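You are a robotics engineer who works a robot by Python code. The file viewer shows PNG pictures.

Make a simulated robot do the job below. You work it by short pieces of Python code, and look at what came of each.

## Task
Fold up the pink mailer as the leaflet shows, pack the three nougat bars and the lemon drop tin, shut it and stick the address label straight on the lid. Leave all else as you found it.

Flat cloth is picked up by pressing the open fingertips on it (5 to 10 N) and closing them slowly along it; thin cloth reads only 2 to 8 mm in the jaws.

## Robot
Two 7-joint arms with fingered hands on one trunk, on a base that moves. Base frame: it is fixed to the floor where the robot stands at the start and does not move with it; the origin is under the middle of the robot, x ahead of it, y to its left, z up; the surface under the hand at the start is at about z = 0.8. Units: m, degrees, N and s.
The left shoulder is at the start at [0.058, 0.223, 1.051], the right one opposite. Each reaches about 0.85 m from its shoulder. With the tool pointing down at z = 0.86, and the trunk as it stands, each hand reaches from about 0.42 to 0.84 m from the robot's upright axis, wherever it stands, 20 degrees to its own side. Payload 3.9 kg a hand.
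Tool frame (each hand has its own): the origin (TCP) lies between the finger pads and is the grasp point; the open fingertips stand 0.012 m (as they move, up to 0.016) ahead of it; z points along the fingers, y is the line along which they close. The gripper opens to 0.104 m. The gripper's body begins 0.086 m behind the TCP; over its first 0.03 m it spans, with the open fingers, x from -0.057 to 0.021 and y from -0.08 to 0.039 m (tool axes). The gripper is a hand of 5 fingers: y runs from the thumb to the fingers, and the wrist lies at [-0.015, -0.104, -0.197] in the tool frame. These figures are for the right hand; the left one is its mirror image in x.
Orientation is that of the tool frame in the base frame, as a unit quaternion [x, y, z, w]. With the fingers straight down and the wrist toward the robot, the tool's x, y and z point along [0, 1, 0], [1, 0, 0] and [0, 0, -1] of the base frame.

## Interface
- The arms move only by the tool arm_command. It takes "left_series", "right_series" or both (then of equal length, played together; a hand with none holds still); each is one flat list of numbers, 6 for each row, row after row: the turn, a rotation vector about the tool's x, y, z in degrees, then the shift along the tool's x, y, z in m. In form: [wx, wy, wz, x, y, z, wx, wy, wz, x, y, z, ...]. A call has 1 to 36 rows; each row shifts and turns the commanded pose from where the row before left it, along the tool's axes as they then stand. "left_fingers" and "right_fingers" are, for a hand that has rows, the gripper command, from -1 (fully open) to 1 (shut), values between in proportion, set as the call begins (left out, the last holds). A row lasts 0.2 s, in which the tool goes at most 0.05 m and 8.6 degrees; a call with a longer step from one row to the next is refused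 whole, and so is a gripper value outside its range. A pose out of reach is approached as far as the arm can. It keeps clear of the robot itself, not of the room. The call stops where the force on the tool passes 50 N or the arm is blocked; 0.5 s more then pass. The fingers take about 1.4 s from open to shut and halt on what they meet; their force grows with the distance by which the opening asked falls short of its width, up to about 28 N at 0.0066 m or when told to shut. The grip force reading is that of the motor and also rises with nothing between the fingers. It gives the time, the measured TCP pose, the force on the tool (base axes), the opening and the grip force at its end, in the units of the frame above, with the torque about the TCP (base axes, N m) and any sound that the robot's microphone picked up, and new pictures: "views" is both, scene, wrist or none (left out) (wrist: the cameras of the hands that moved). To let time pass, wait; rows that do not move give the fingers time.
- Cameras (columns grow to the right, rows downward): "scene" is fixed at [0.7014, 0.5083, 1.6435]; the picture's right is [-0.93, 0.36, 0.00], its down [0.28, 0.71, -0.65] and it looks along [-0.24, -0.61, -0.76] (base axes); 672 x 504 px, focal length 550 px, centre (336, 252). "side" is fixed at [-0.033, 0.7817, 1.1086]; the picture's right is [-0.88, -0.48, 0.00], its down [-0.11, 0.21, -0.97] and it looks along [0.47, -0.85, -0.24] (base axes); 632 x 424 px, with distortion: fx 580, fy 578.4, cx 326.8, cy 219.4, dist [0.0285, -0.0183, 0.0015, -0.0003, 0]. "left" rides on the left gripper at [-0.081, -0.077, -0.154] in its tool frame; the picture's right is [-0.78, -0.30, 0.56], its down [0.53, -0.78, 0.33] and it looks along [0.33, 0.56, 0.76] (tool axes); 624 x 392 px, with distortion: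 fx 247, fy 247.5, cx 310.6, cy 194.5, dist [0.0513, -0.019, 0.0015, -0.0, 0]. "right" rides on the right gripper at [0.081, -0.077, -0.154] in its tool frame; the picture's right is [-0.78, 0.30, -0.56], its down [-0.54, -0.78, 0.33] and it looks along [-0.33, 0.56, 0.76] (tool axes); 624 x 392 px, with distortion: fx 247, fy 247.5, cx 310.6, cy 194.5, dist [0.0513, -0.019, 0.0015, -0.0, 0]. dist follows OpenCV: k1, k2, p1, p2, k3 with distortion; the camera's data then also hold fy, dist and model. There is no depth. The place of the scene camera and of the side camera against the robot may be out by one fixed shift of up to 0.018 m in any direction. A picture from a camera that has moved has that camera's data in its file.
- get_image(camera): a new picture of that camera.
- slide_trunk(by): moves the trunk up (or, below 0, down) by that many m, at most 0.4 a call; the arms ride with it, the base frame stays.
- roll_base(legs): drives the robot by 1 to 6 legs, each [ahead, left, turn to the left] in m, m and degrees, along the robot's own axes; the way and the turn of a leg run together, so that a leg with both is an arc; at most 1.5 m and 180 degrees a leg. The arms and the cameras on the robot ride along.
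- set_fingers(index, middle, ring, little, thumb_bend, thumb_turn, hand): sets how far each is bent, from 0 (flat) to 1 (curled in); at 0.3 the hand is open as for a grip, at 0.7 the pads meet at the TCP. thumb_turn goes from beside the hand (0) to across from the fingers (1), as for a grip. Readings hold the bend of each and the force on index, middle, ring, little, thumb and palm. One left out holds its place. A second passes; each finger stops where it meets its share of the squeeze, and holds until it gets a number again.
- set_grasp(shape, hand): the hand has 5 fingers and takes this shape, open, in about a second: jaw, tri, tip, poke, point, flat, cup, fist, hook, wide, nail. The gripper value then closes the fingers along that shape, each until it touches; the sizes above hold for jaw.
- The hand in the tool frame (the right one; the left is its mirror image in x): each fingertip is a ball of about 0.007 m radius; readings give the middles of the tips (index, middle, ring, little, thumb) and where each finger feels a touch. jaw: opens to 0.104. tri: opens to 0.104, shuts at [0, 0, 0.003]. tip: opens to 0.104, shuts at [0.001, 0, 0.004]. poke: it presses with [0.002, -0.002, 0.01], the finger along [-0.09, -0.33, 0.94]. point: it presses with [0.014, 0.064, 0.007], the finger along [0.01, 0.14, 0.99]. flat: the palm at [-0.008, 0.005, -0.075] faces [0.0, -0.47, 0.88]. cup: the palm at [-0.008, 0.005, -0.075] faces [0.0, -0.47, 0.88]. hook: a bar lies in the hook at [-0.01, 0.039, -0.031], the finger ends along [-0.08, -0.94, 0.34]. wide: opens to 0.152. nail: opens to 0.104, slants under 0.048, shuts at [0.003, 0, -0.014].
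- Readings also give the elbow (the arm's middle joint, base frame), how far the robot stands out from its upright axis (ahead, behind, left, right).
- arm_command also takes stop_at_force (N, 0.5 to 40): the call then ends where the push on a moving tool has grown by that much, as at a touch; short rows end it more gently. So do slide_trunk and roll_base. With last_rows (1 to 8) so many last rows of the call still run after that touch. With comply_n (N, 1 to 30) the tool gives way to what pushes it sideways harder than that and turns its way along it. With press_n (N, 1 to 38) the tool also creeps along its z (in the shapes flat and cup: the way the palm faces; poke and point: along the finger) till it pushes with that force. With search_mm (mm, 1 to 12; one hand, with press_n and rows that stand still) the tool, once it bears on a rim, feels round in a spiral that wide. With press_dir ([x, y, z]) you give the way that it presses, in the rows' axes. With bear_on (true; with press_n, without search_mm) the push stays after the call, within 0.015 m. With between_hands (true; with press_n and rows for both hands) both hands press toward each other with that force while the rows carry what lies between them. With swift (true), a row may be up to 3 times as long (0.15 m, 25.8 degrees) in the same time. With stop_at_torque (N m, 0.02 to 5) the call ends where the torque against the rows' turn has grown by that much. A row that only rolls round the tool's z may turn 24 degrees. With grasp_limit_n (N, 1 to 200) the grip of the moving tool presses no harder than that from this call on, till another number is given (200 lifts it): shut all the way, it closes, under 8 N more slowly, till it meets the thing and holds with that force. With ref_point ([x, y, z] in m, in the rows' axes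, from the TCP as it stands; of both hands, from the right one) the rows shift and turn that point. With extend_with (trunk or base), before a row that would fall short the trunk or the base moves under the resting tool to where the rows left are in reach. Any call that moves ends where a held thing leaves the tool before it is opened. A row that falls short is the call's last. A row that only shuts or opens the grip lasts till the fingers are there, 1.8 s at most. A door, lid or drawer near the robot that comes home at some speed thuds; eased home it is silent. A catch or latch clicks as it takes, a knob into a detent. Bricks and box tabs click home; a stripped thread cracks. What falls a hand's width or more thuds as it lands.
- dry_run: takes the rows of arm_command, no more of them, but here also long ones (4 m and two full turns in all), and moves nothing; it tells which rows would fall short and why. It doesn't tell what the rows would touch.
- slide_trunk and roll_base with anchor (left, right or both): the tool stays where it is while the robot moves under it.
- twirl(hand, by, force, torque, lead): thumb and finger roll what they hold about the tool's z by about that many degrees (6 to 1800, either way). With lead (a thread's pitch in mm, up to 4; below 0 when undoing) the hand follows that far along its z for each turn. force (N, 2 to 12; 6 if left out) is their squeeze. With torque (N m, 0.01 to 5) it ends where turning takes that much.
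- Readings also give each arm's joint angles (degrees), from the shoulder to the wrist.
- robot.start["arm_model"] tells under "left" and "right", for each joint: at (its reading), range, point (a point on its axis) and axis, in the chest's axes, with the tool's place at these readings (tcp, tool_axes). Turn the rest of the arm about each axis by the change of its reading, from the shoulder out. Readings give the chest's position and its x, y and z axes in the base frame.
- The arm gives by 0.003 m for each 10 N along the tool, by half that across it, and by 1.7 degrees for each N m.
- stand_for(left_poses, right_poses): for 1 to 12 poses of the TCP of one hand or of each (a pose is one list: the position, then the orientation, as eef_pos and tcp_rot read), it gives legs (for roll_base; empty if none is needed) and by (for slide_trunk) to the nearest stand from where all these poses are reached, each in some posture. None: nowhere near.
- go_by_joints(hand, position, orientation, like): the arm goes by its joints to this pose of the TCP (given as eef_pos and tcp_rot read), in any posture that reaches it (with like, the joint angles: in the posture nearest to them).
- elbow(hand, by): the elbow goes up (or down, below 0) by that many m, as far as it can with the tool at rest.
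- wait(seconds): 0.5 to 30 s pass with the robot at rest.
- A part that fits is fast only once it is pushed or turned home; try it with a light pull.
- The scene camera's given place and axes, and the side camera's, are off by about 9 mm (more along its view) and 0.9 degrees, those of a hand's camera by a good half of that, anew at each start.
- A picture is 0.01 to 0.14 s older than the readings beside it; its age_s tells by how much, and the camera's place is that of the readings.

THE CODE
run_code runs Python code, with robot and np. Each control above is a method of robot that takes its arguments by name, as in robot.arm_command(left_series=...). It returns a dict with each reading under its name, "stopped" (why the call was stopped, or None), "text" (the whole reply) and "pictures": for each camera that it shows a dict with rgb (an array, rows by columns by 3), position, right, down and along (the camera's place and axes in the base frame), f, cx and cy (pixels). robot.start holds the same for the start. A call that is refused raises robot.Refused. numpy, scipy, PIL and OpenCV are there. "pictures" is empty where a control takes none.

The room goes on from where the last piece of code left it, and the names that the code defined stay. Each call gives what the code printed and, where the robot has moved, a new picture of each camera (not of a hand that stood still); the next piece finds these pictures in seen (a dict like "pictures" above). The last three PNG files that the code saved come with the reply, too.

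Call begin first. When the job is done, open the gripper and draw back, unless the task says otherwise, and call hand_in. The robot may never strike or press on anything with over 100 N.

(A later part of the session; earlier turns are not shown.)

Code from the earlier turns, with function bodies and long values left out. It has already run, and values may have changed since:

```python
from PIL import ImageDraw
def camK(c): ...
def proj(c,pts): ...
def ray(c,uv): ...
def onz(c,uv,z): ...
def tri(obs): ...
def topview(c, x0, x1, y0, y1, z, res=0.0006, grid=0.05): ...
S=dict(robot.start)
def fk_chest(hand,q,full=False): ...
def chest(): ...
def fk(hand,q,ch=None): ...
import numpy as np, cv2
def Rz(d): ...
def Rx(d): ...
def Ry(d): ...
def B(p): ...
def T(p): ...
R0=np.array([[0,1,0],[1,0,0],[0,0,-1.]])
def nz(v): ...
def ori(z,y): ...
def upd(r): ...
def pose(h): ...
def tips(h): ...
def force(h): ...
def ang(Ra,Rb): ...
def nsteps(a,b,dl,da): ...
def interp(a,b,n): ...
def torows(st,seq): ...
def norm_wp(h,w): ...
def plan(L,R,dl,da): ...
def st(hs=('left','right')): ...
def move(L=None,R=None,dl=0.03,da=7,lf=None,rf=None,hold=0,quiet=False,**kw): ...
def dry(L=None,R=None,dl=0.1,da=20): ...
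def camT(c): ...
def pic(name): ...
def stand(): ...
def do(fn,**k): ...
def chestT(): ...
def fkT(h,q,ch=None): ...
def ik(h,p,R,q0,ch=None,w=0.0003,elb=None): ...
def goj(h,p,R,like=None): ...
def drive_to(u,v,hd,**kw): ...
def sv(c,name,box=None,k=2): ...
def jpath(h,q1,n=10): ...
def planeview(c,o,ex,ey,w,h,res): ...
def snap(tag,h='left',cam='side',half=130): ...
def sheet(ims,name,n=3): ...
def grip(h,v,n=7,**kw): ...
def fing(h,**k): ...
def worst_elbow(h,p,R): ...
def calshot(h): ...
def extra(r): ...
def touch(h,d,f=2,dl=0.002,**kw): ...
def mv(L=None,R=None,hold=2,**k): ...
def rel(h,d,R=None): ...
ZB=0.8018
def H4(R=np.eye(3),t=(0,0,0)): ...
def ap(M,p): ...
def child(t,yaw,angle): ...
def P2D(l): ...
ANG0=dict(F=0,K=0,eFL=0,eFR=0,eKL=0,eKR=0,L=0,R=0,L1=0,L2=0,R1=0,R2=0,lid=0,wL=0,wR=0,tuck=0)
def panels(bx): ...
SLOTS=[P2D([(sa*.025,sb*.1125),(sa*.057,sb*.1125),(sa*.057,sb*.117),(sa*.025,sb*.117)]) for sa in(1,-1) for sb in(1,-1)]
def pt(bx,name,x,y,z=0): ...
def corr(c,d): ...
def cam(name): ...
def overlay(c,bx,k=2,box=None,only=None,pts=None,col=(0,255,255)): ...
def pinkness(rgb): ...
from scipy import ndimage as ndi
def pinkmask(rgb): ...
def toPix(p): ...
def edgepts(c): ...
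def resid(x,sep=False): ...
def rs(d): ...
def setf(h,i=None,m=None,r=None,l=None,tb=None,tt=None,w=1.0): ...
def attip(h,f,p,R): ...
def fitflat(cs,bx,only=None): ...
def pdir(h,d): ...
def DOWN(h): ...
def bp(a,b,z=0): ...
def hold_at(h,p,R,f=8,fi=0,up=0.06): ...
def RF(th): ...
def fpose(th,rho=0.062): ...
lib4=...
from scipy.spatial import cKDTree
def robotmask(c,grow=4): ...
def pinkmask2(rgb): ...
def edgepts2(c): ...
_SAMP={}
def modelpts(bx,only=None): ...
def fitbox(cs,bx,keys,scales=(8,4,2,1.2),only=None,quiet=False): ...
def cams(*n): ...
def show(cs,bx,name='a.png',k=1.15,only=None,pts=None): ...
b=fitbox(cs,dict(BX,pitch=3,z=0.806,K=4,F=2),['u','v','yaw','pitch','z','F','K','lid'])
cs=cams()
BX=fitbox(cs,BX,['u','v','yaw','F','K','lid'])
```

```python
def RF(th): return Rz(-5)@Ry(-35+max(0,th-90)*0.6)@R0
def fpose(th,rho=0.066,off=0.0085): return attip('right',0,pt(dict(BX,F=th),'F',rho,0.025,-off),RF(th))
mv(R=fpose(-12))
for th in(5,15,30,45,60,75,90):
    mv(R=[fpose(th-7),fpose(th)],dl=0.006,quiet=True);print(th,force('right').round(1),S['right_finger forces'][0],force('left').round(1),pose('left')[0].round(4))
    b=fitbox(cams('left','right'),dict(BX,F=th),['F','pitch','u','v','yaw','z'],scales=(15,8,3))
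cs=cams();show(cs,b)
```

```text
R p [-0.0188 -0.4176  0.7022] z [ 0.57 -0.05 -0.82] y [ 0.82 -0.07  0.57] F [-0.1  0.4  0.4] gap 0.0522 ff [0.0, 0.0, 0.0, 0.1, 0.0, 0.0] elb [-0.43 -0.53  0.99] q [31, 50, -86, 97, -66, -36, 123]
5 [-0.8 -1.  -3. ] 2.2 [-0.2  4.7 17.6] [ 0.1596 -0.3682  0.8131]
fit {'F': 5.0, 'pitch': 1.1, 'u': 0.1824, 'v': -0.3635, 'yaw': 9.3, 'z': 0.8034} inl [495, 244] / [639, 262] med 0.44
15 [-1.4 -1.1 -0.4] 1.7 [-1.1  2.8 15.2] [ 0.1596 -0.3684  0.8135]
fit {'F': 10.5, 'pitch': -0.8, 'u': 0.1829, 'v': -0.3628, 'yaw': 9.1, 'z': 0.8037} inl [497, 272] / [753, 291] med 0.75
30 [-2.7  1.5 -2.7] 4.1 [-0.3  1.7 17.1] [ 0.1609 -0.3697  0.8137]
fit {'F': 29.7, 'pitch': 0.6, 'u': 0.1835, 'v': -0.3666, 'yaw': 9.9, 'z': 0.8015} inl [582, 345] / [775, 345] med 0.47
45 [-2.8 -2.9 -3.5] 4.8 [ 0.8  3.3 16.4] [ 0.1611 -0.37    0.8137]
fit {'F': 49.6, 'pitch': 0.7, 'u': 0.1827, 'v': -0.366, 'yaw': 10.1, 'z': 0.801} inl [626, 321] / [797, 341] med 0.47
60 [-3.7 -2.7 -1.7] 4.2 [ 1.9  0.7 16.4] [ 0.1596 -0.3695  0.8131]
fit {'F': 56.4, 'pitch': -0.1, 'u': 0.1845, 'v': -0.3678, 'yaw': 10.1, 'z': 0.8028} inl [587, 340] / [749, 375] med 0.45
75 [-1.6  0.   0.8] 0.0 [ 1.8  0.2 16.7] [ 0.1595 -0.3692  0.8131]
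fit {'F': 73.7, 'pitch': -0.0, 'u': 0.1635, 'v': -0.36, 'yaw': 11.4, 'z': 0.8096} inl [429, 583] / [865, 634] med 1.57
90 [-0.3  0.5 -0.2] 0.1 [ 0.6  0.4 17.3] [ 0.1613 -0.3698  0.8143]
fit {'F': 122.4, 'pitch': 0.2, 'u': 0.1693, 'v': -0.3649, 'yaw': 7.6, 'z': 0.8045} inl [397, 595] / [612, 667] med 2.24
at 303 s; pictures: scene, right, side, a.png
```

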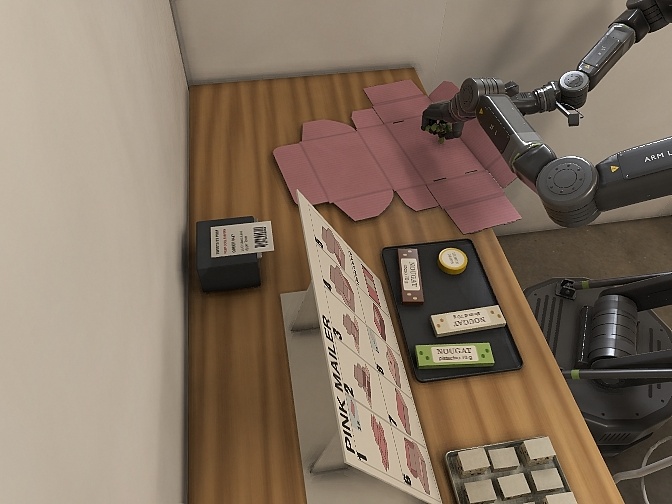

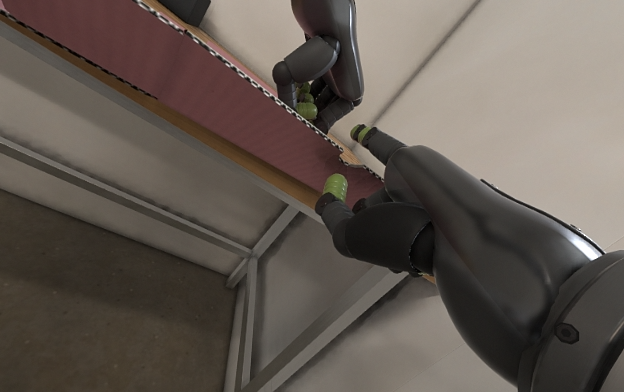

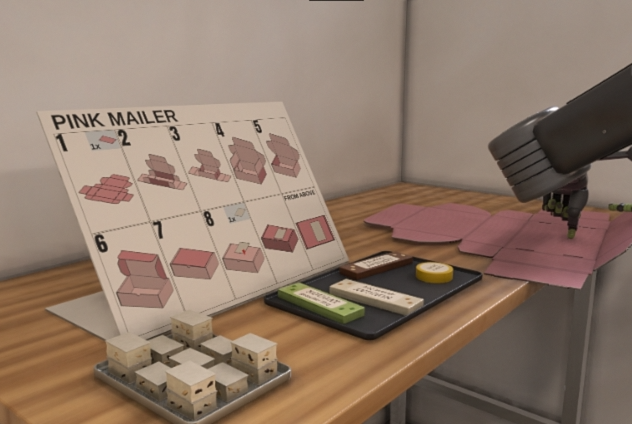

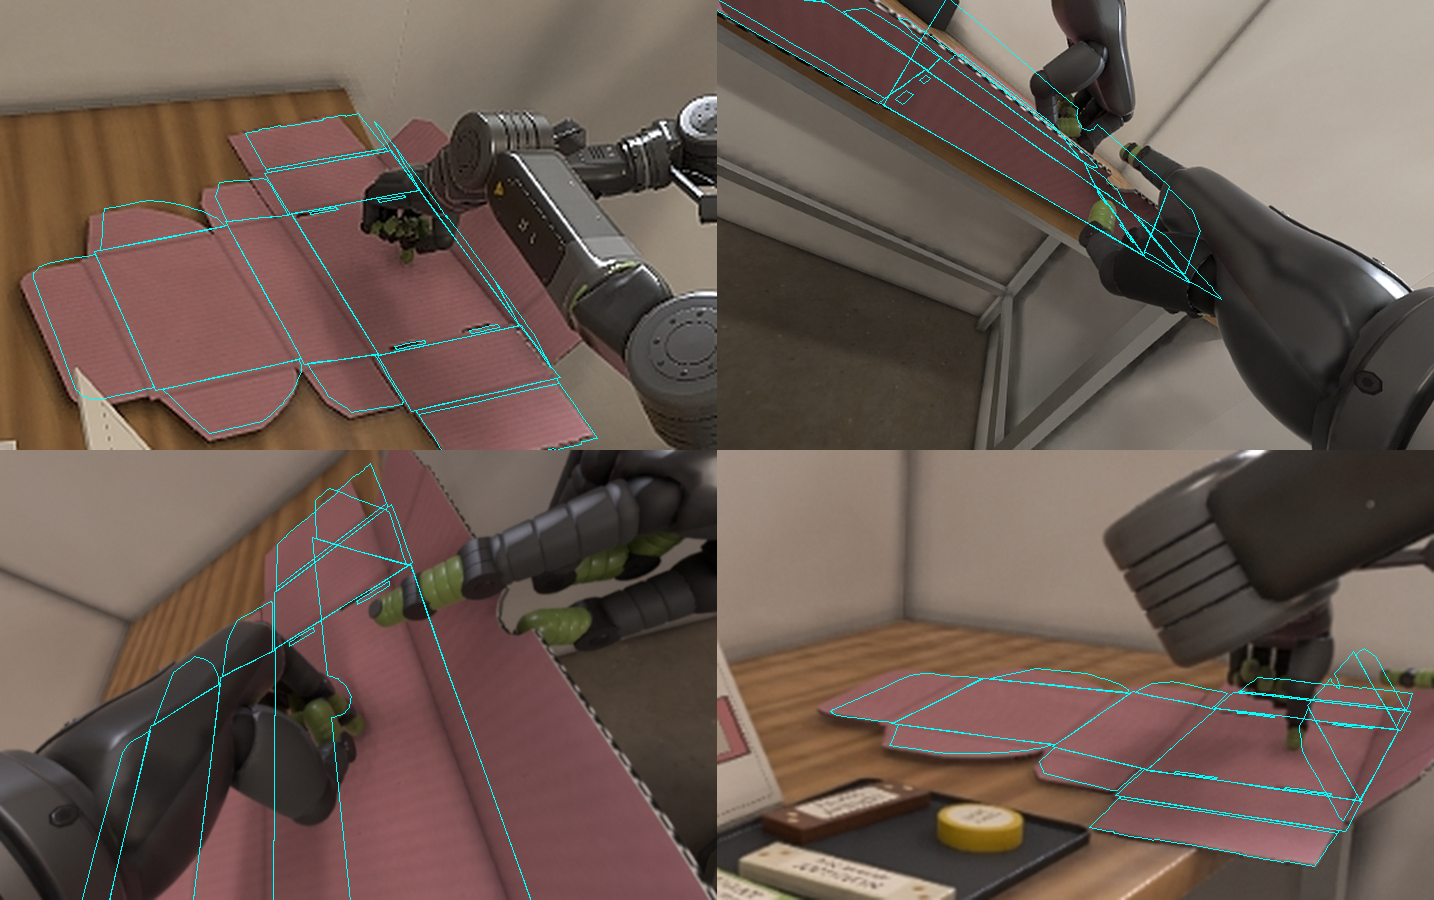

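```python
BX=fitbox(cs,dict(BX,F=35,u=0.1845,v=-0.3678,yaw=10.1),['u','v','yaw','F'],scales=(15,8,3,1.5));show(cs,BX);st();print(tips('right').round(3))
```

```text
fit {'u': 0.1815, 'v': -0.3669, 'yaw': 10.3, 'F': 47.5} inl [445, 583, 459, 303] / [719, 655, 643, 905] med 0.61
L p [ 0.1613 -0.3698  0.8143] z [ 0.01 -0.01 -1.  ] y [ 0.31 -0.95  0.02] F [ 0.6  0.4 17.3] gap 0.0 ff [16.2, 0.0, 0.0, 0.0, 0.0, 0.0] elb [0.09 0.04 1.01] q [59, 16, -68, 75, 48, -55, 14]
R p [ 0.0354 -0.4095  0.7937] z [ 0.57 -0.05 -0.82] y [ 0.82 -0.07  0.57] F [-0.3  0.5 -0.2] gap 0.0513 ff [0.1, 0.0, 0.0, 0.0, 0.0, 0.1] elb [-0.4  -0.55  1.02] q [44, 51, -87, 109, -39, -37, 101]
[[ 0.102 -0.403  0.867]
 [-0.004 -0.416  0.837]
 [-0.011 -0.431  0.84 ]
 [-0.013 -0.442  0.842]
 [ 0.048 -0.392  0.833]]
at 303 s; pictures: a.png
```

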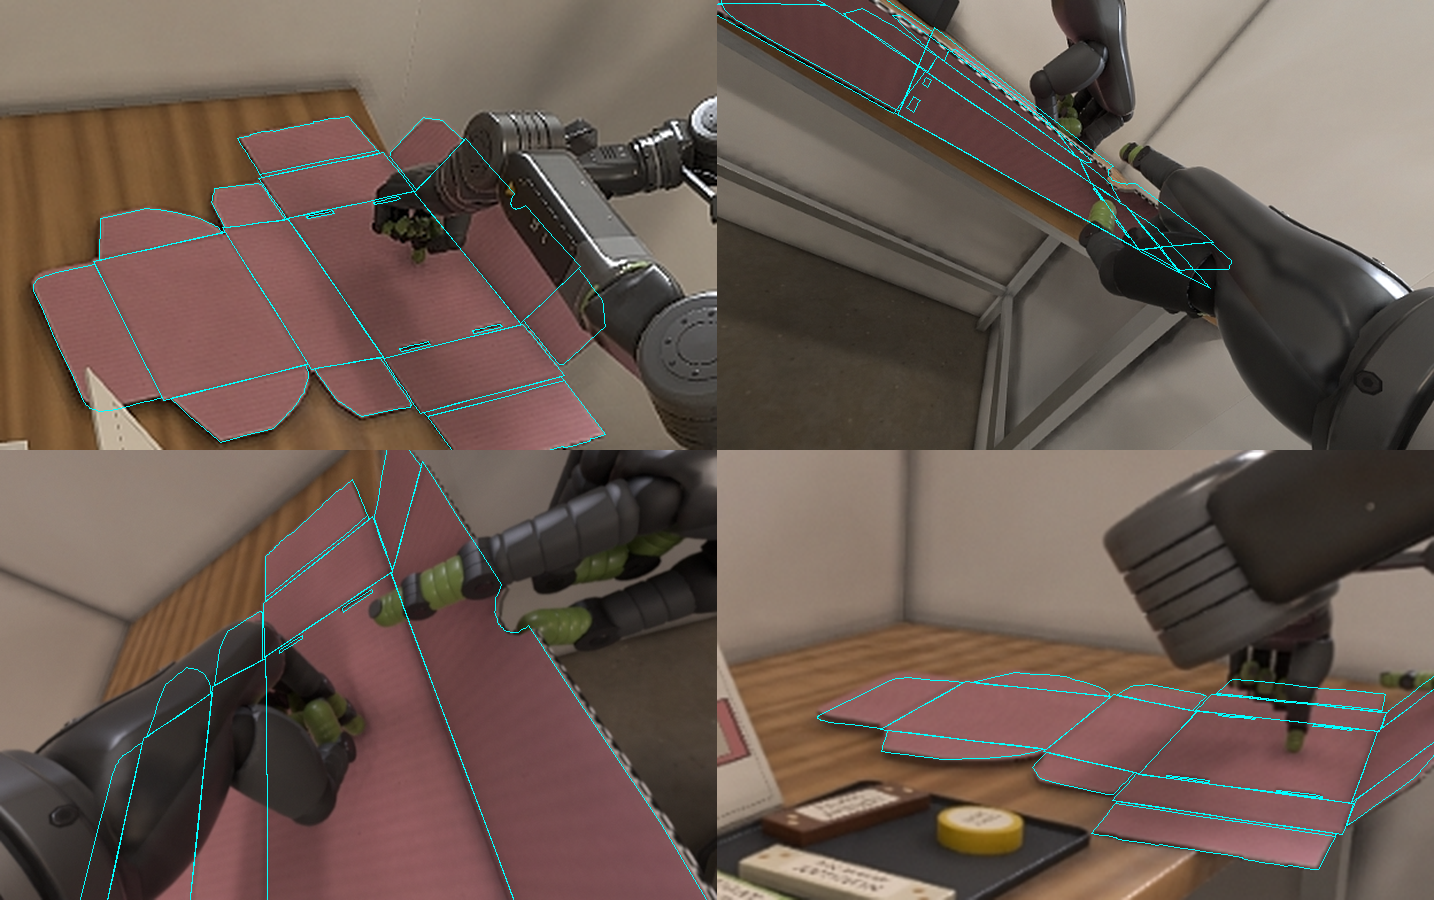

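```python
mv(R=[rel('right',[0,0,0.008]),rel('right',[-0.075,0,0.008])],dl=0.015)
mv(L=rel('left',[0,0,0.03]))
BX=fitbox(cams(),BX,['u','v','yaw','F','K','lid','pitch','z']);BX.update(pitch=0,z=ZB)
hold_at('left',bp(0.112,0.0),Rz(-72)@R0,f=18,up=0.04)
cs=cams();b=fitbox(cs,dict(BX,pitch=3,z=0.806),['u','v','yaw','F','K','lid','pitch','z']);show(cs,b)
```

```text
R p [-0.0421 -0.4092  0.8031] z [ 0.57 -0.05 -0.82] y [ 0.82 -0.07  0.57] F [-0.9  0.3  0.3] gap 0.0513 ff [0.0, 0.0, 0.0, 0.0, 0.0, 0.1] elb [-0.47 -0.56  1.04] q [37, 62, -87, 120, -48, -39, 106]
  err right [-0.0025  0.0003  0.0014] 0.2
L p [ 0.1603 -0.3668  0.8326] z [ 0. -0. -1.] y [ 0.31 -0.95  0.  ] F [-0.1 -0.2  0.1] gap 0.0 ff [0.0, 0.0, 0.0, 0.0, 0.0, 0.0] elb [0.1  0.04 1.02] q [60, 16, -68, 78, 49, -58, 15]
  err left [-0.0011  0.0033 -0.0116] 0.9
fit {'u': 0.1844, 'v': -0.3669, 'yaw': 10.4, 'F': 45.6, 'K': 2.3, 'lid': -2.2, 'pitch': 1.0, 'z': 0.8039} inl [435, 411, 535, 307] / [704, 446, 748, 916] med 0.58
  >> stopped in row 9 (left hand): the force on the tool changed by as much as was asked; the commanded pose now lies on the row's line, as far along as the tool got
STOPPED stopped in row 9 (left hand): the force on the tool changed by as much as was asked; the commanded pose now lies on the row's line, as far along as the tool got
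L p [ 0.296  -0.3491  0.8134] z [ 0.01 -0.01 -1.  ] y [ 0.31 -0.95  0.01] F [ 2.4 -0.6 16.2] gap 0.0 ff [16.4, 0.0, 0.0, 0.0, 0.0, 0.0] elb [ 0.1  -0.    1.05] q [66, 10, -59, 40, 67, -49, -22]
  err left [ 0.0007 -0.0024 -0.0006] 0.7
fit {'u': 0.1815, 'v': -0.3667, 'yaw': 10.1, 'F': 44.1, 'K': 2.6, 'lid': -1.6, 'pitch': 2.2, 'z': 0.8064} inl [465, 400, 350, 324] / [742, 400, 752, 1022] med 0.56
at 311 s; pictures: scene, right, left, side, a.png
```

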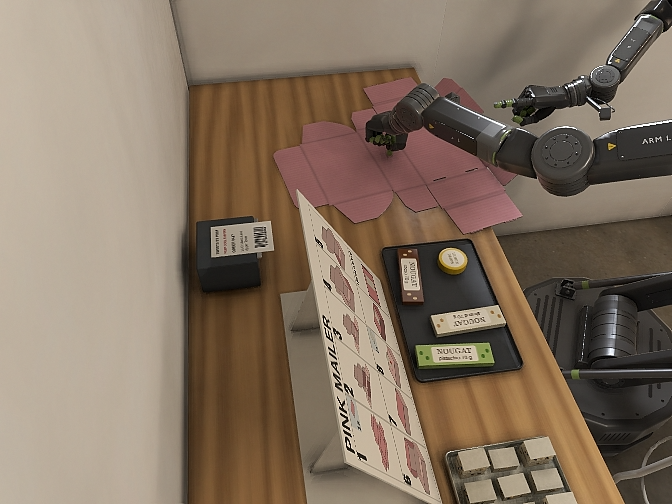

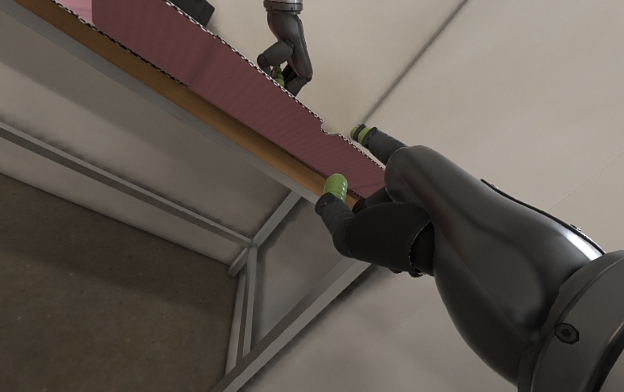

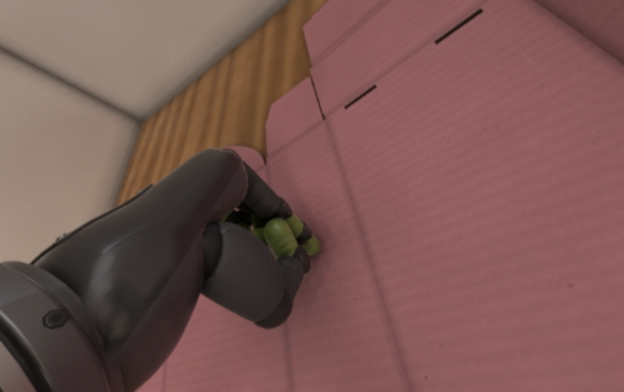

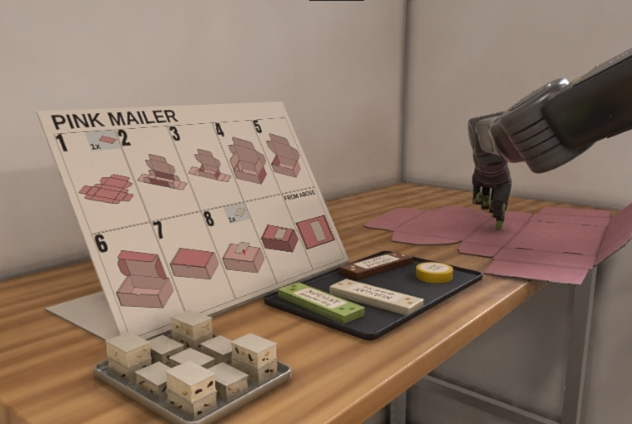

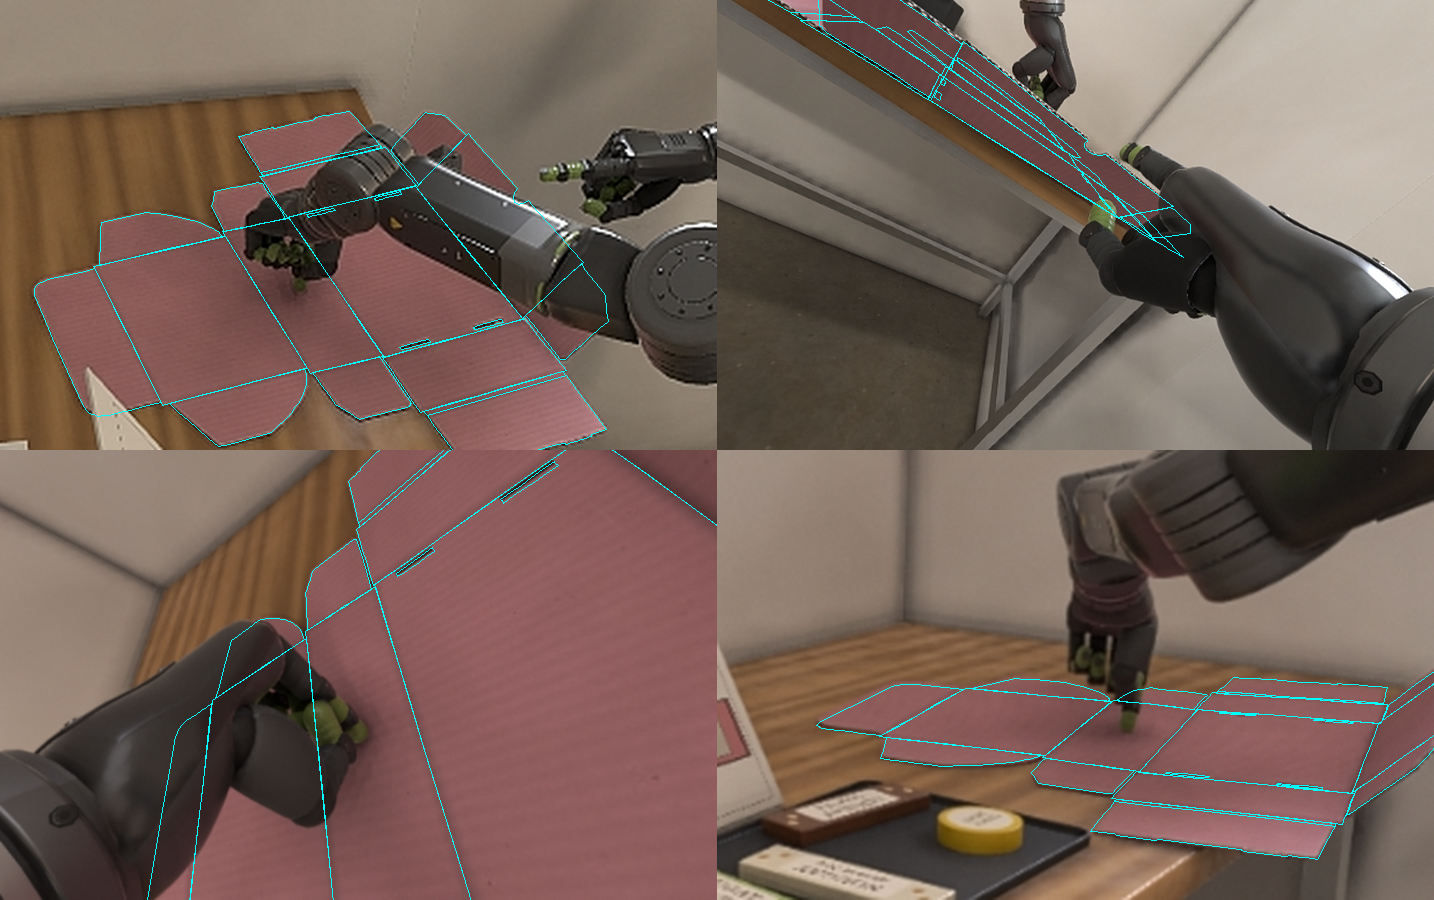

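```python
BX=dict(b,pitch=0,z=ZB)
Q=Rz(-5)@Ry(-35)@R0
def lpose(ph,r=0.146,off=0.0085,b_=0.01):
    c,s=np.cos(np.radians(ph)),np.sin(np.radians(ph))
    return attip('right',0,bp(0.0775-r*c-off*s,b_,r*s-off*c),Q)
p0=lpose(-3)[0];print(p0,tips('right')[0],bp(0.0775-0.146,0.01))
mv(R=[(np.r_[pose('right')[0][:2],p0[2]],Q),(p0,Q)],dl=0.015);print(tips('right').round(3))
for ph,r_ in((8,0.144),(18,0.135),(30,0.13),(38,0.13),(45,0.13)):
    mv(R=[lpose(ph-4,r_),lpose(ph,r_)],dl=0.006,quiet=True);print(ph,force('right').round(1),S['right_finger forces'],force('left').round(1),pose('left')[0].round(4))
def tilted(bx,ph): 
    d=bp(0.0775*(1-np.cos(np.radians(ph))),0);return dict(bx,pitch=ph,K=ph,u=d[0],v=d[1],z=ZB+0.0775*np.sin(np.radians(ph)))
cs=cams();b=fitbox(cs,tilted(BX,45),['u','v','yaw','F','K','lid','pitch','z']);show(cs,b)
```

```text
[ 0.04679317 -0.37535046  0.71210267] [ 0.02478526 -0.40091075  0.87522792] [ 0.11230562 -0.36880281  0.8018    ]
R p [ 0.0474 -0.376   0.7136] z [ 0.57 -0.06 -0.82] y [ 0.82 -0.07  0.57] F [0.2 0.4 0.2] gap 0.0513 ff [0.0, 0.0, 0.0, 0.0, 0.1, 0.1] elb [-0.38 -0.51  0.96] q [36, 40, -86, 94, -53, -37, 109]
[[ 0.114 -0.369  0.787]
 [ 0.008 -0.382  0.757]
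 [ 0.001 -0.397  0.76 ]
 [-0.002 -0.408  0.762]
 [ 0.06  -0.359  0.753]]
8 [-0.6 -0.2 -0.7] [0.3, 0.2, 0.0, 0.1, 0.1, 0.1] [-1.8  3.4 18.7] [ 0.2961 -0.3474  0.8141]
18 [-0.4  0.7 -1.6] [2.4, 0.0, 0.1, 0.1, 0.0, 0.1] [ 2.4 -1.1 16.1] [ 0.2971 -0.3508  0.8123]
30 [-2.5 -0.6 -1.1] [2.1, 0.0, 0.1, 0.0, 0.1, 0.0] [ 0.2  2.8 18.2] [ 0.2976 -0.3491  0.814 ]
38 [ 0.   0.3 -1.2] [1.8, 0.0, 0.0, 0.0, 0.0, 0.1] [-0.1  3.1 18.3] [ 0.2962 -0.3469  0.8136]
45 [-1.  -0.6 -2.3] [2.3, 0.0, 0.0, 0.1, 0.1, 0.1] [-0.9  4.6 19.6] [ 0.296  -0.3465  0.8139]
fit {'u': 0.2045, 'v': -0.364, 'yaw': 11.1, 'F': 49.2, 'K': 46.6, 'lid': -2.1, 'pitch': 47.1, 'z': 0.8614} inl [506, 610, 316, 359] / [776, 747, 751, 1147] med 1.35
at 325 s; pictures: scene, right, side, a.png
```

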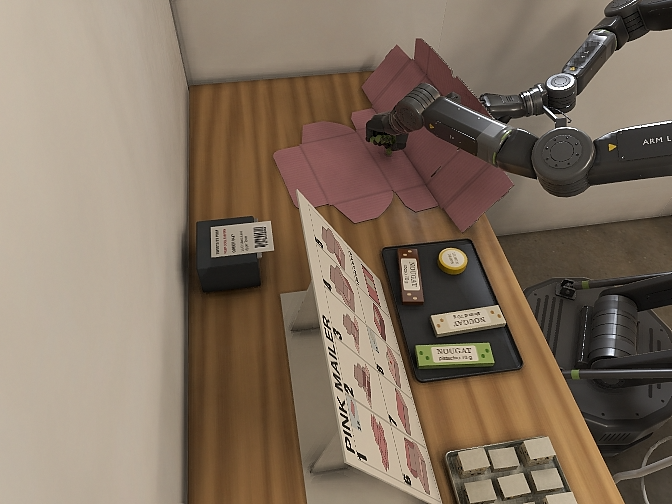

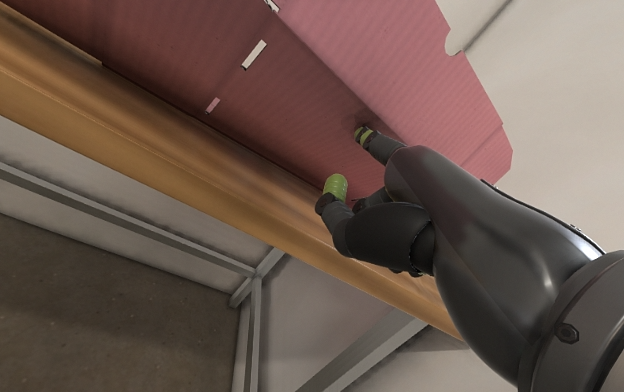

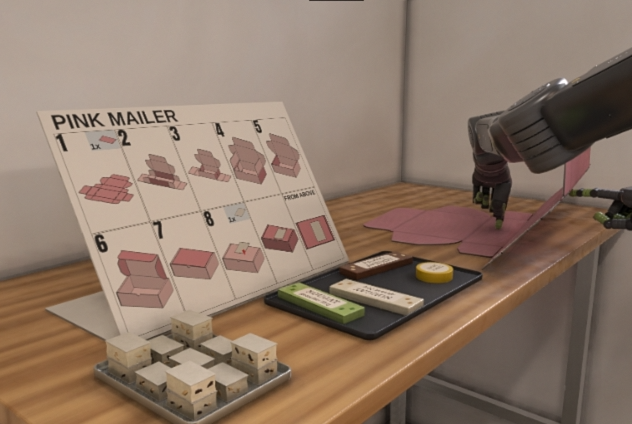

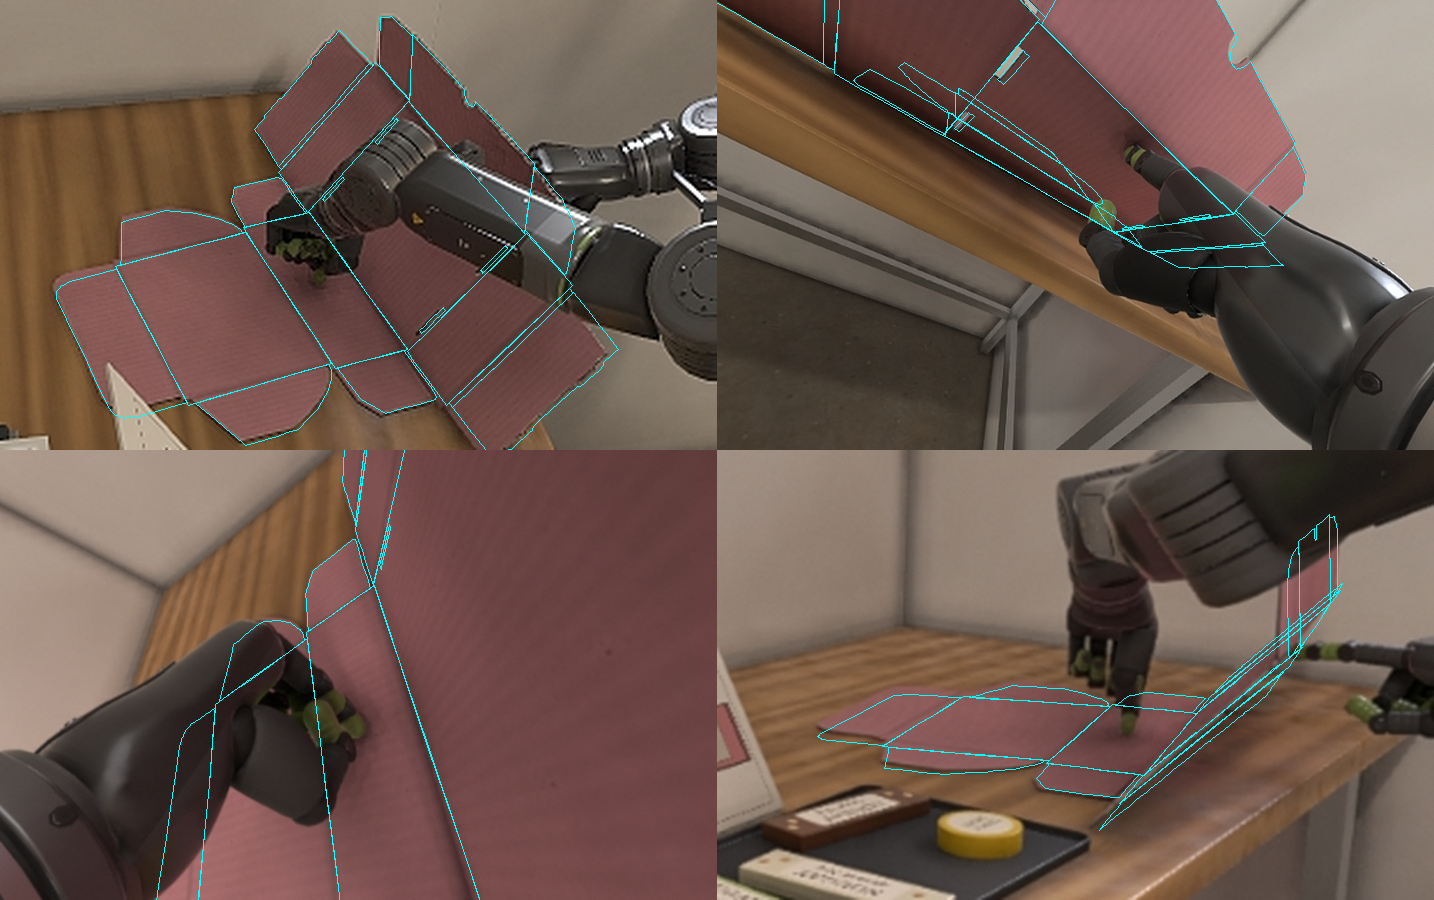

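```python
mv(R=[lpose(48,0.13),lpose(51,0.13)],dl=0.006)
def ffmean(h,n=4,t=0.5):
    o=[]
    for i in range(n): do('wait',seconds=t);o.append(S[h+'_finger forces'])
    return np.mean(o,0).round(2)
print(ffmean('right'),force('right').round(2));do('wait',seconds=15);print(ffmean('right'),force('right').round(2))
b1=fitbox(cams(),tilted(BX,52),['u','v','yaw','F','K','lid','pitch','z'])
for ph in(46,41,36,31,22):
    mv(R=[lpose(ph,0.133)],dl=0.006,quiet=True);print(ph,ffmean('right',2),force('right').round(1))
cs=cams();b=fitbox(cs,tilted(BX,30),['u','v','yaw','F','K','lid','pitch','z']);show(cs,b)
```

```text
R p [ 0.1051 -0.3694  0.8262] z [ 0.57 -0.05 -0.82] y [ 0.81 -0.07  0.58] F [-1.1 -1.3 -1.6] gap 0.0455 ff [2.2, 0.1, 0.1, 0.1, 0.0, 0.0] elb [-0.33 -0.54  1.01] q [52, 39, -88, 106, -25, -43, 91]
  err right [ 0.0002 -0.0032 -0.0024] 0.4
[1.78 0.02 0.   0.05 0.05 0.02] [-1.47 -1.39 -0.9 ]
[1.3  0.05 0.02 0.05 0.   0.05] [-0.67 -1.85 -1.3 ]
fit {'u': 0.2056, 'v': -0.3653, 'yaw': 10.4, 'F': 60.1, 'K': 35.1, 'lid': 13.2, 'pitch': 46.7, 'z': 0.8718} inl [524, 710, 271, 334] / [776, 856, 632, 1172] med 1.32
46 [0.95 0.   0.   0.   0.05 0.  ] [ 0.2  0.2 -0.3]
41 [0.75 0.05 0.   0.   0.   0.  ] [-0.1  0.2 -0.6]
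36 [0.05 0.05 0.   0.05 0.05 0.1 ] [-0.5  0.   0.3]
31 [0.   0.   0.05 0.05 0.1  0.1 ] [0.3 0.7 0.1]
22 [0.   0.1  0.05 0.   0.05 0.1 ] [ 0.4 -0.3 -0.1]
fit {'u': 0.1981, 'v': -0.3694, 'yaw': 10.0, 'F': 39.5, 'K': 39.4, 'lid': -4.5, 'pitch': 35.2, 'z': 0.8421} inl [524, 548, 253, 387] / [857, 895, 684, 1118] med 0.86
at 360 s; pictures: scene, right, left, side, a.png
```

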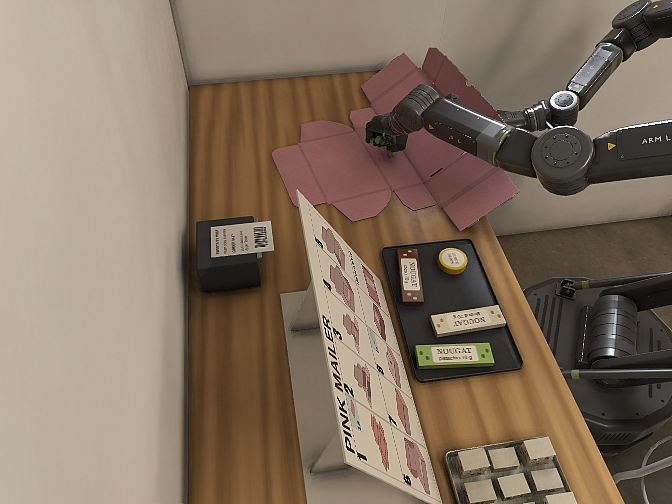

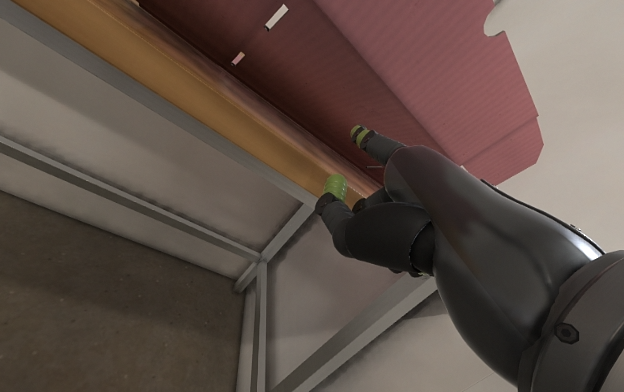

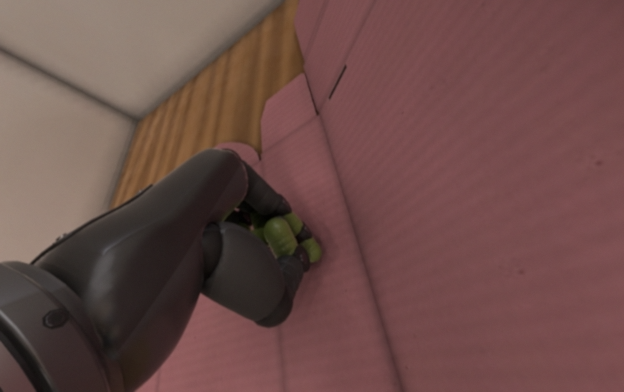

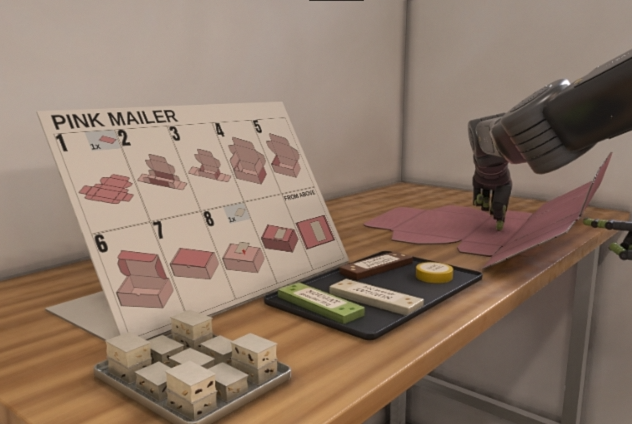

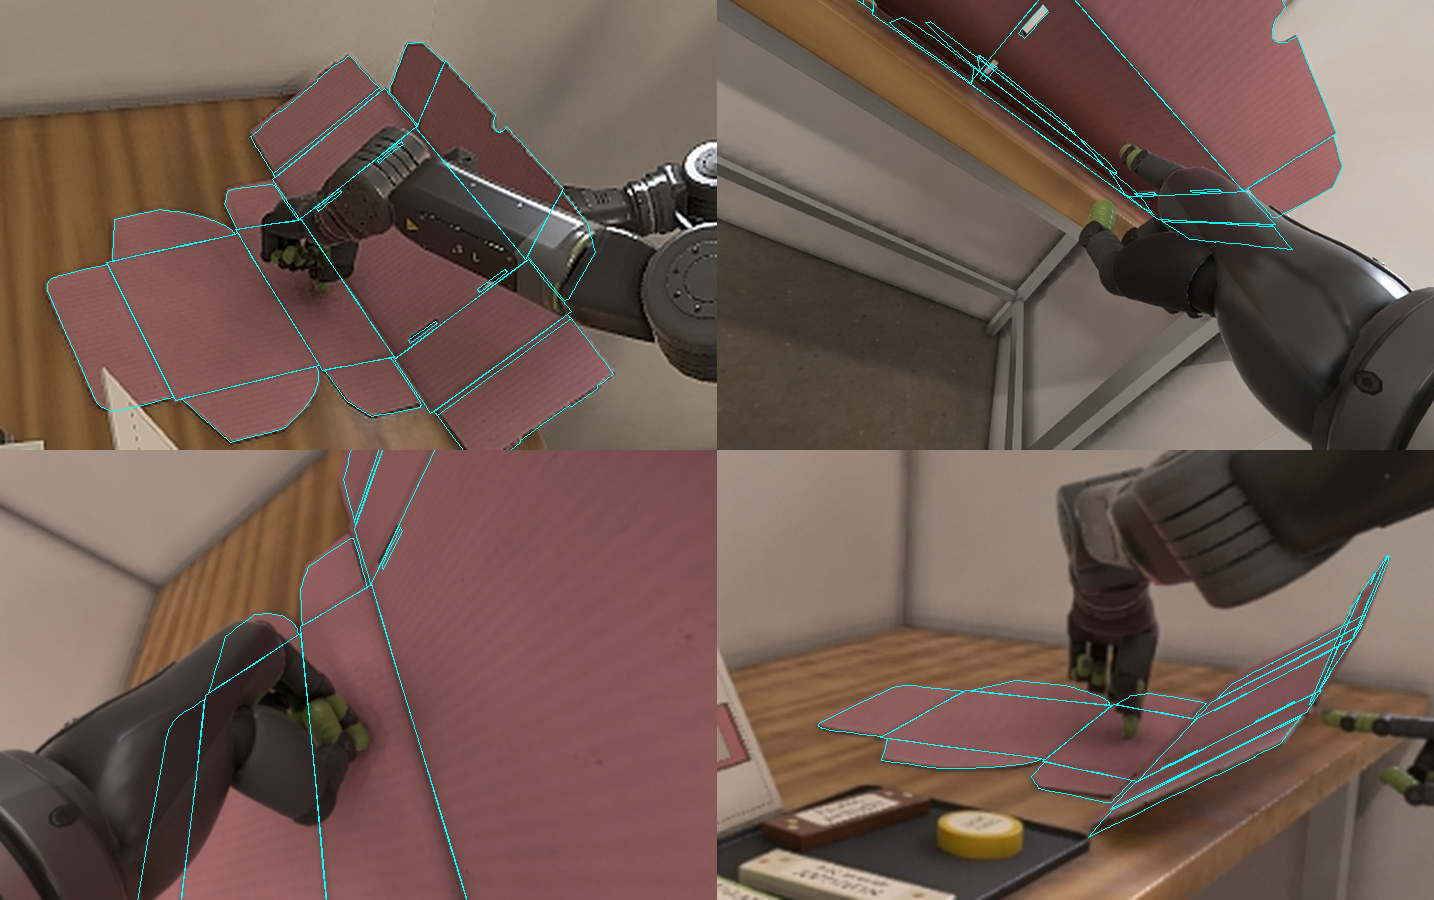

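```python
for i in range(3):
    do('wait',seconds=30)
    cs=cams();b=fitbox(cs,b,['u','v','yaw','F','K','lid','pitch','z']);print(S['time'])
```

```text
fit {'u': 0.1974, 'v': -0.3693, 'yaw': 10.2, 'F': 39.7, 'K': 38.9, 'lid': -4.3, 'pitch': 34.9, 'z': 0.8422} inl [518, 543, 228, 381] / [784, 865, 757, 1173] med 0.85
390.4
fit {'u': 0.1983, 'v': -0.3686, 'yaw': 10.7, 'F': 37.1, 'K': 39.7, 'lid': 2.2, 'pitch': 35.2, 'z': 0.8411} inl [544, 688, 243, 357] / [793, 859, 596, 1202] med 1.9
420.4
fit {'u': 0.1977, 'v': -0.3686, 'yaw': 10.6, 'F': 39.4, 'K': 38.0, 'lid': 3.5, 'pitch': 34.4, 'z': 0.8422} inl [505, 685, 255, 347] / [789, 820, 789, 1197] med 1.69
450.4
at 450 s; pictures: scene, side
```

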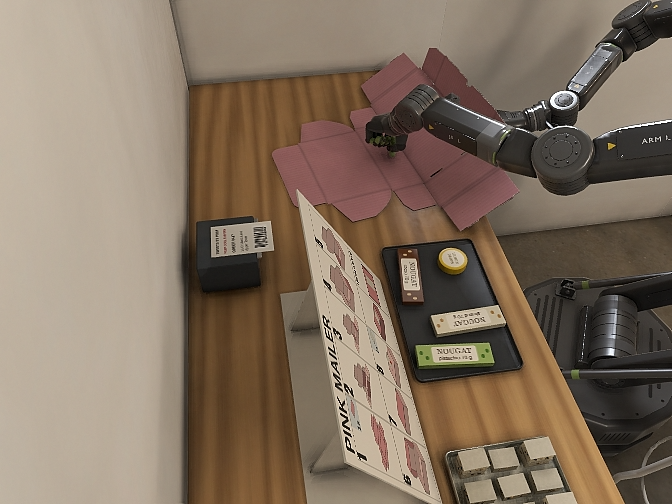

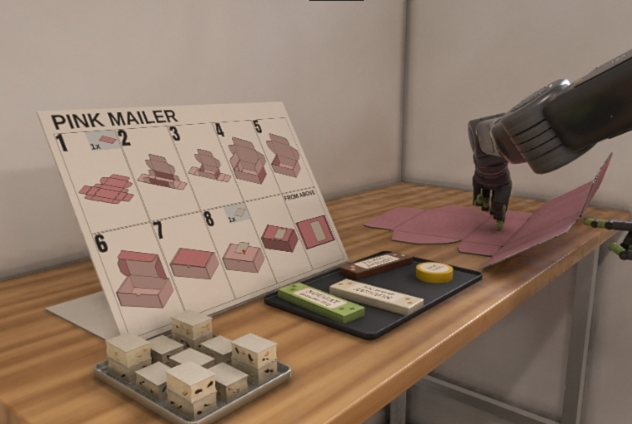

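```python
lib5=r'''
MCP=np.array([[0.006,0.017,-0.078],[-0.011,0.021,-0.075],[-0.028,0.017,-0.078],[-0.044,0.009,-0.084]])
LNK=[(0.049,0.027,0.020),(0.050,0.029,0.021),(0.049,0.027,0.020),(0.042,0.022,0.020)]
def chain(base,tip,L,ref,k=0.75):
    d=tip-base;D=np.linalg.norm(d);e1=d/D;e2=nz(ref-e1*(ref@e1))
    best=None
    for a in np.radians(np.arange(0,125,2)):
        q=np.cumsum([[0,0],[L[0],0],[L[1]*np.cos(a),-L[1]*np.sin(a)],[L[2]*np.cos(a*(1+k)),-L[2]*np.sin(a*(1+k))]],0)
        er=abs(np.linalg.norm(q[-1])-D)
        if best is None or er<best[0]: best=(er,q)
    q=best[1];t=np.arctan2(q[-1,1],q[-1,0]);q=q@np.array([[np.cos(t),-np.sin(t)],[np.sin(t),np.cos(t)]]);q*=D/np.linalg.norm(q[-1])
    return base+q[:,:1]*e1+q[:,1:]*e2
def handmodel(h,tp=None):
    tp=np.array(S[h+'_fingertips'] if tp is None else tp,float);m=np.array([-1 if h=='left' else 1,1,1]);tp=tp*m
    o=[]
    def cap(a,b,r0,r1,nm):
        a=np.array(a,float);b=np.array(b,float);n=max(2,int(np.linalg.norm(b-a)/(0.8*min(r0,r1)))+1)
        for t in np.linspace(0,1,n): o.append((*((a+(b-a)*t)*m),r0+(r1-r0)*t,nm))
    for i,nm in enumerate(('index','middle','ring','little')):
        d=nz(tp[i]-MCP[i]);ref=np.array([0,d[2],-d[1]])
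        q=chain(MCP[i],tp[i],LNK[i],ref)
        cap(q[0],q[1],0.0095,0.009,nm+'P');cap(q[1],q[2],0.008,0.008,nm+'M');cap(q[2],q[3],0.0072,0.007,nm+'D')
    cb=np.array([0.004,-0.032,-0.088]);ref=nz(np.array([0.4*(tp[4,0]>0.012),-1,0.25]))
    q=chain(cb,tp[4],(0.042,0.034,0.022),ref,1.0)
    cap(q[0],q[1],0.015,0.012,'thumbB');cap(q[1],q[2],0.0095,0.0095,'thumbP');cap(q[2],q[3],0.008,0.008,'thumbD')
    for x in(0.004,-0.011,-0.026,-0.041): cap((x,0.012,-0.084),(x*0.7-0.004,-0.045,-0.118),0.014,0.022,'palm')
    cap((-0.015,-0.055,-0.133),(-0.015,-0.08,-0.165),0.036,0.04,'cuff');o.append((*(np.array([-0.015,-0.104,-0.197])*m),0.056,'wrist'))
    o.append((*(np.array([0.087,-0.086,-0.166])*m),0.026,'camera'));cap((0.03,-0.08,-0.165),(0.07,-0.1,-0.18),0.012,0.015,'bracket')
    return np.array([x[:3] for x in o]),np.array([x[3] for x in o]),np.array([x[4] for x in o])
def polydist(q,P):
    a=P[:,:2];b=np.roll(a,-1,0);d=b-a;w=q[:,None,:2]-a[None]
    t=np.clip((w*d).sum(2)/((d*d).sum(1)+1e-12),0,1);e=np.linalg.norm(w-t[...,None]*d,axis=2).min(1)
    cond=((a[None,:,1]>q[:,None,1])!=(b[None,:,1]>q[:,None,1]))&(q[:,None,0]<d[None,:,0]*(q[:,None,1]-a[None,:,1])/(d[None,:,1]+1e-12)+a[None,:,0])
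    e[cond.sum(1)%2==1]=0
    return np.hypot(e,q[:,2])-0.0008
OBST={'table':([0.131,-0.72,0.765],[0.76,0.55,0.801]),'wallR':([-2,-1,0],[1,-0.72,2]),'wallB':([0.76,-1,0],[1,1,2]),'tray':([0.19,-0.06,0.8],[0.385,0.245,0.828]),'disp':([0.59,-0.13,0.8],[0.75,-0.005,0.9]),'leaf1':([0.395,0.008,0.8],[0.6,0.43,0.92]),'leaf2':([0.455,0.008,0.92],[0.6,0.43,1.075])}
def clear(h,ps,bx=None,hm=None,thr=0.012,other=None,skip=()):
    C,r,nm=hm or handmodel(h);W=ps[0]+C@ps[1].T;o=[]
    def add(n,d):
        for part in dict.fromkeys(nm[np.argsort(d)][:int((d<thr).sum())]): o.append((round(float(d[nm==part].min())*1000),str(part),n))
    if bx is not None:
        for n,(M,P) in panels(bx).items():
            if n not in skip: add(n,polydist((W-M[:3,3])@M[:3,:3],P)-r)
    for n,(lo,hi) in OBST.items():
        if n in skip: continue
        e=np.maximum(np.array(lo)-W,W-np.array(hi));add(n,np.linalg.norm(np.maximum(e,0),axis=1)+np.minimum(e.max(1),0)-r)
    if other is not None:
        oh='left' if h=='right' else 'right';C2,r2,n2=handmodel(oh) if len(other)<3 else other[2];W2=other[0]+C2@other[1].T
        add('otherhand',(np.linalg.norm(W[:,None]-W2[None],axis=2)-r2[None]).min(1)-r-0.01)
    return sorted(o)[:7]
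def drawhand(im,c,h,k,ps=None,off=(0,0)):
    C,r,nm=handmodel(h);ps=ps or pose(h);W=ps[0]+C@ps[1].T;uv=(proj(c,W)-off)*k;D=ImageDraw.Draw(im)
    z=(W-c['position'])@c['along']
    for (x,y),rr,zz in zip(uv,r,z):
        if x>-1e3 and zz>0.05: q=rr/zz*c['f']*k;D.ellipse([x-q,y-q,x+q,y+q],outline=(255,255,0))
    return im
'''
open('lib5.py','w').write(lib5);exec(lib5)
c=cam('side');im=overlay(c,None,k=4,box=(420,60,632,290));drawhand(im,c,'left',4,off=(420,60));drawhand(im,c,'right',4,off=(420,60));im.save('a.png')
c=cam('scene');im=overlay(c,None,k=4,box=(340,60,620,220));drawhand(im,c,'left',4,off=(340,60));drawhand(im,c,'right',4,off=(340,60));im.save('b.png')
print(clear('left',pose('left'),b,thr=0.04),clear('right',pose('right'),b,thr=0.04))
```

```text
[(4, 'indexD', 'K'), (5, 'indexD', 'table'), (9, 'indexM', 'K'), (9, 'indexM', 'table'), (24, 'middleP', 'K'), (25, 'middleM', 'K'), (26, 'middleP', 'table')] [(28, 'indexD', 'base'), (35, 'indexD', 'F'), (35, 'indexD', 'table'), (36, 'indexM', 'base'), (37, 'indexM', 'F')]
at 450 s; pictures: a.png, b.png
```

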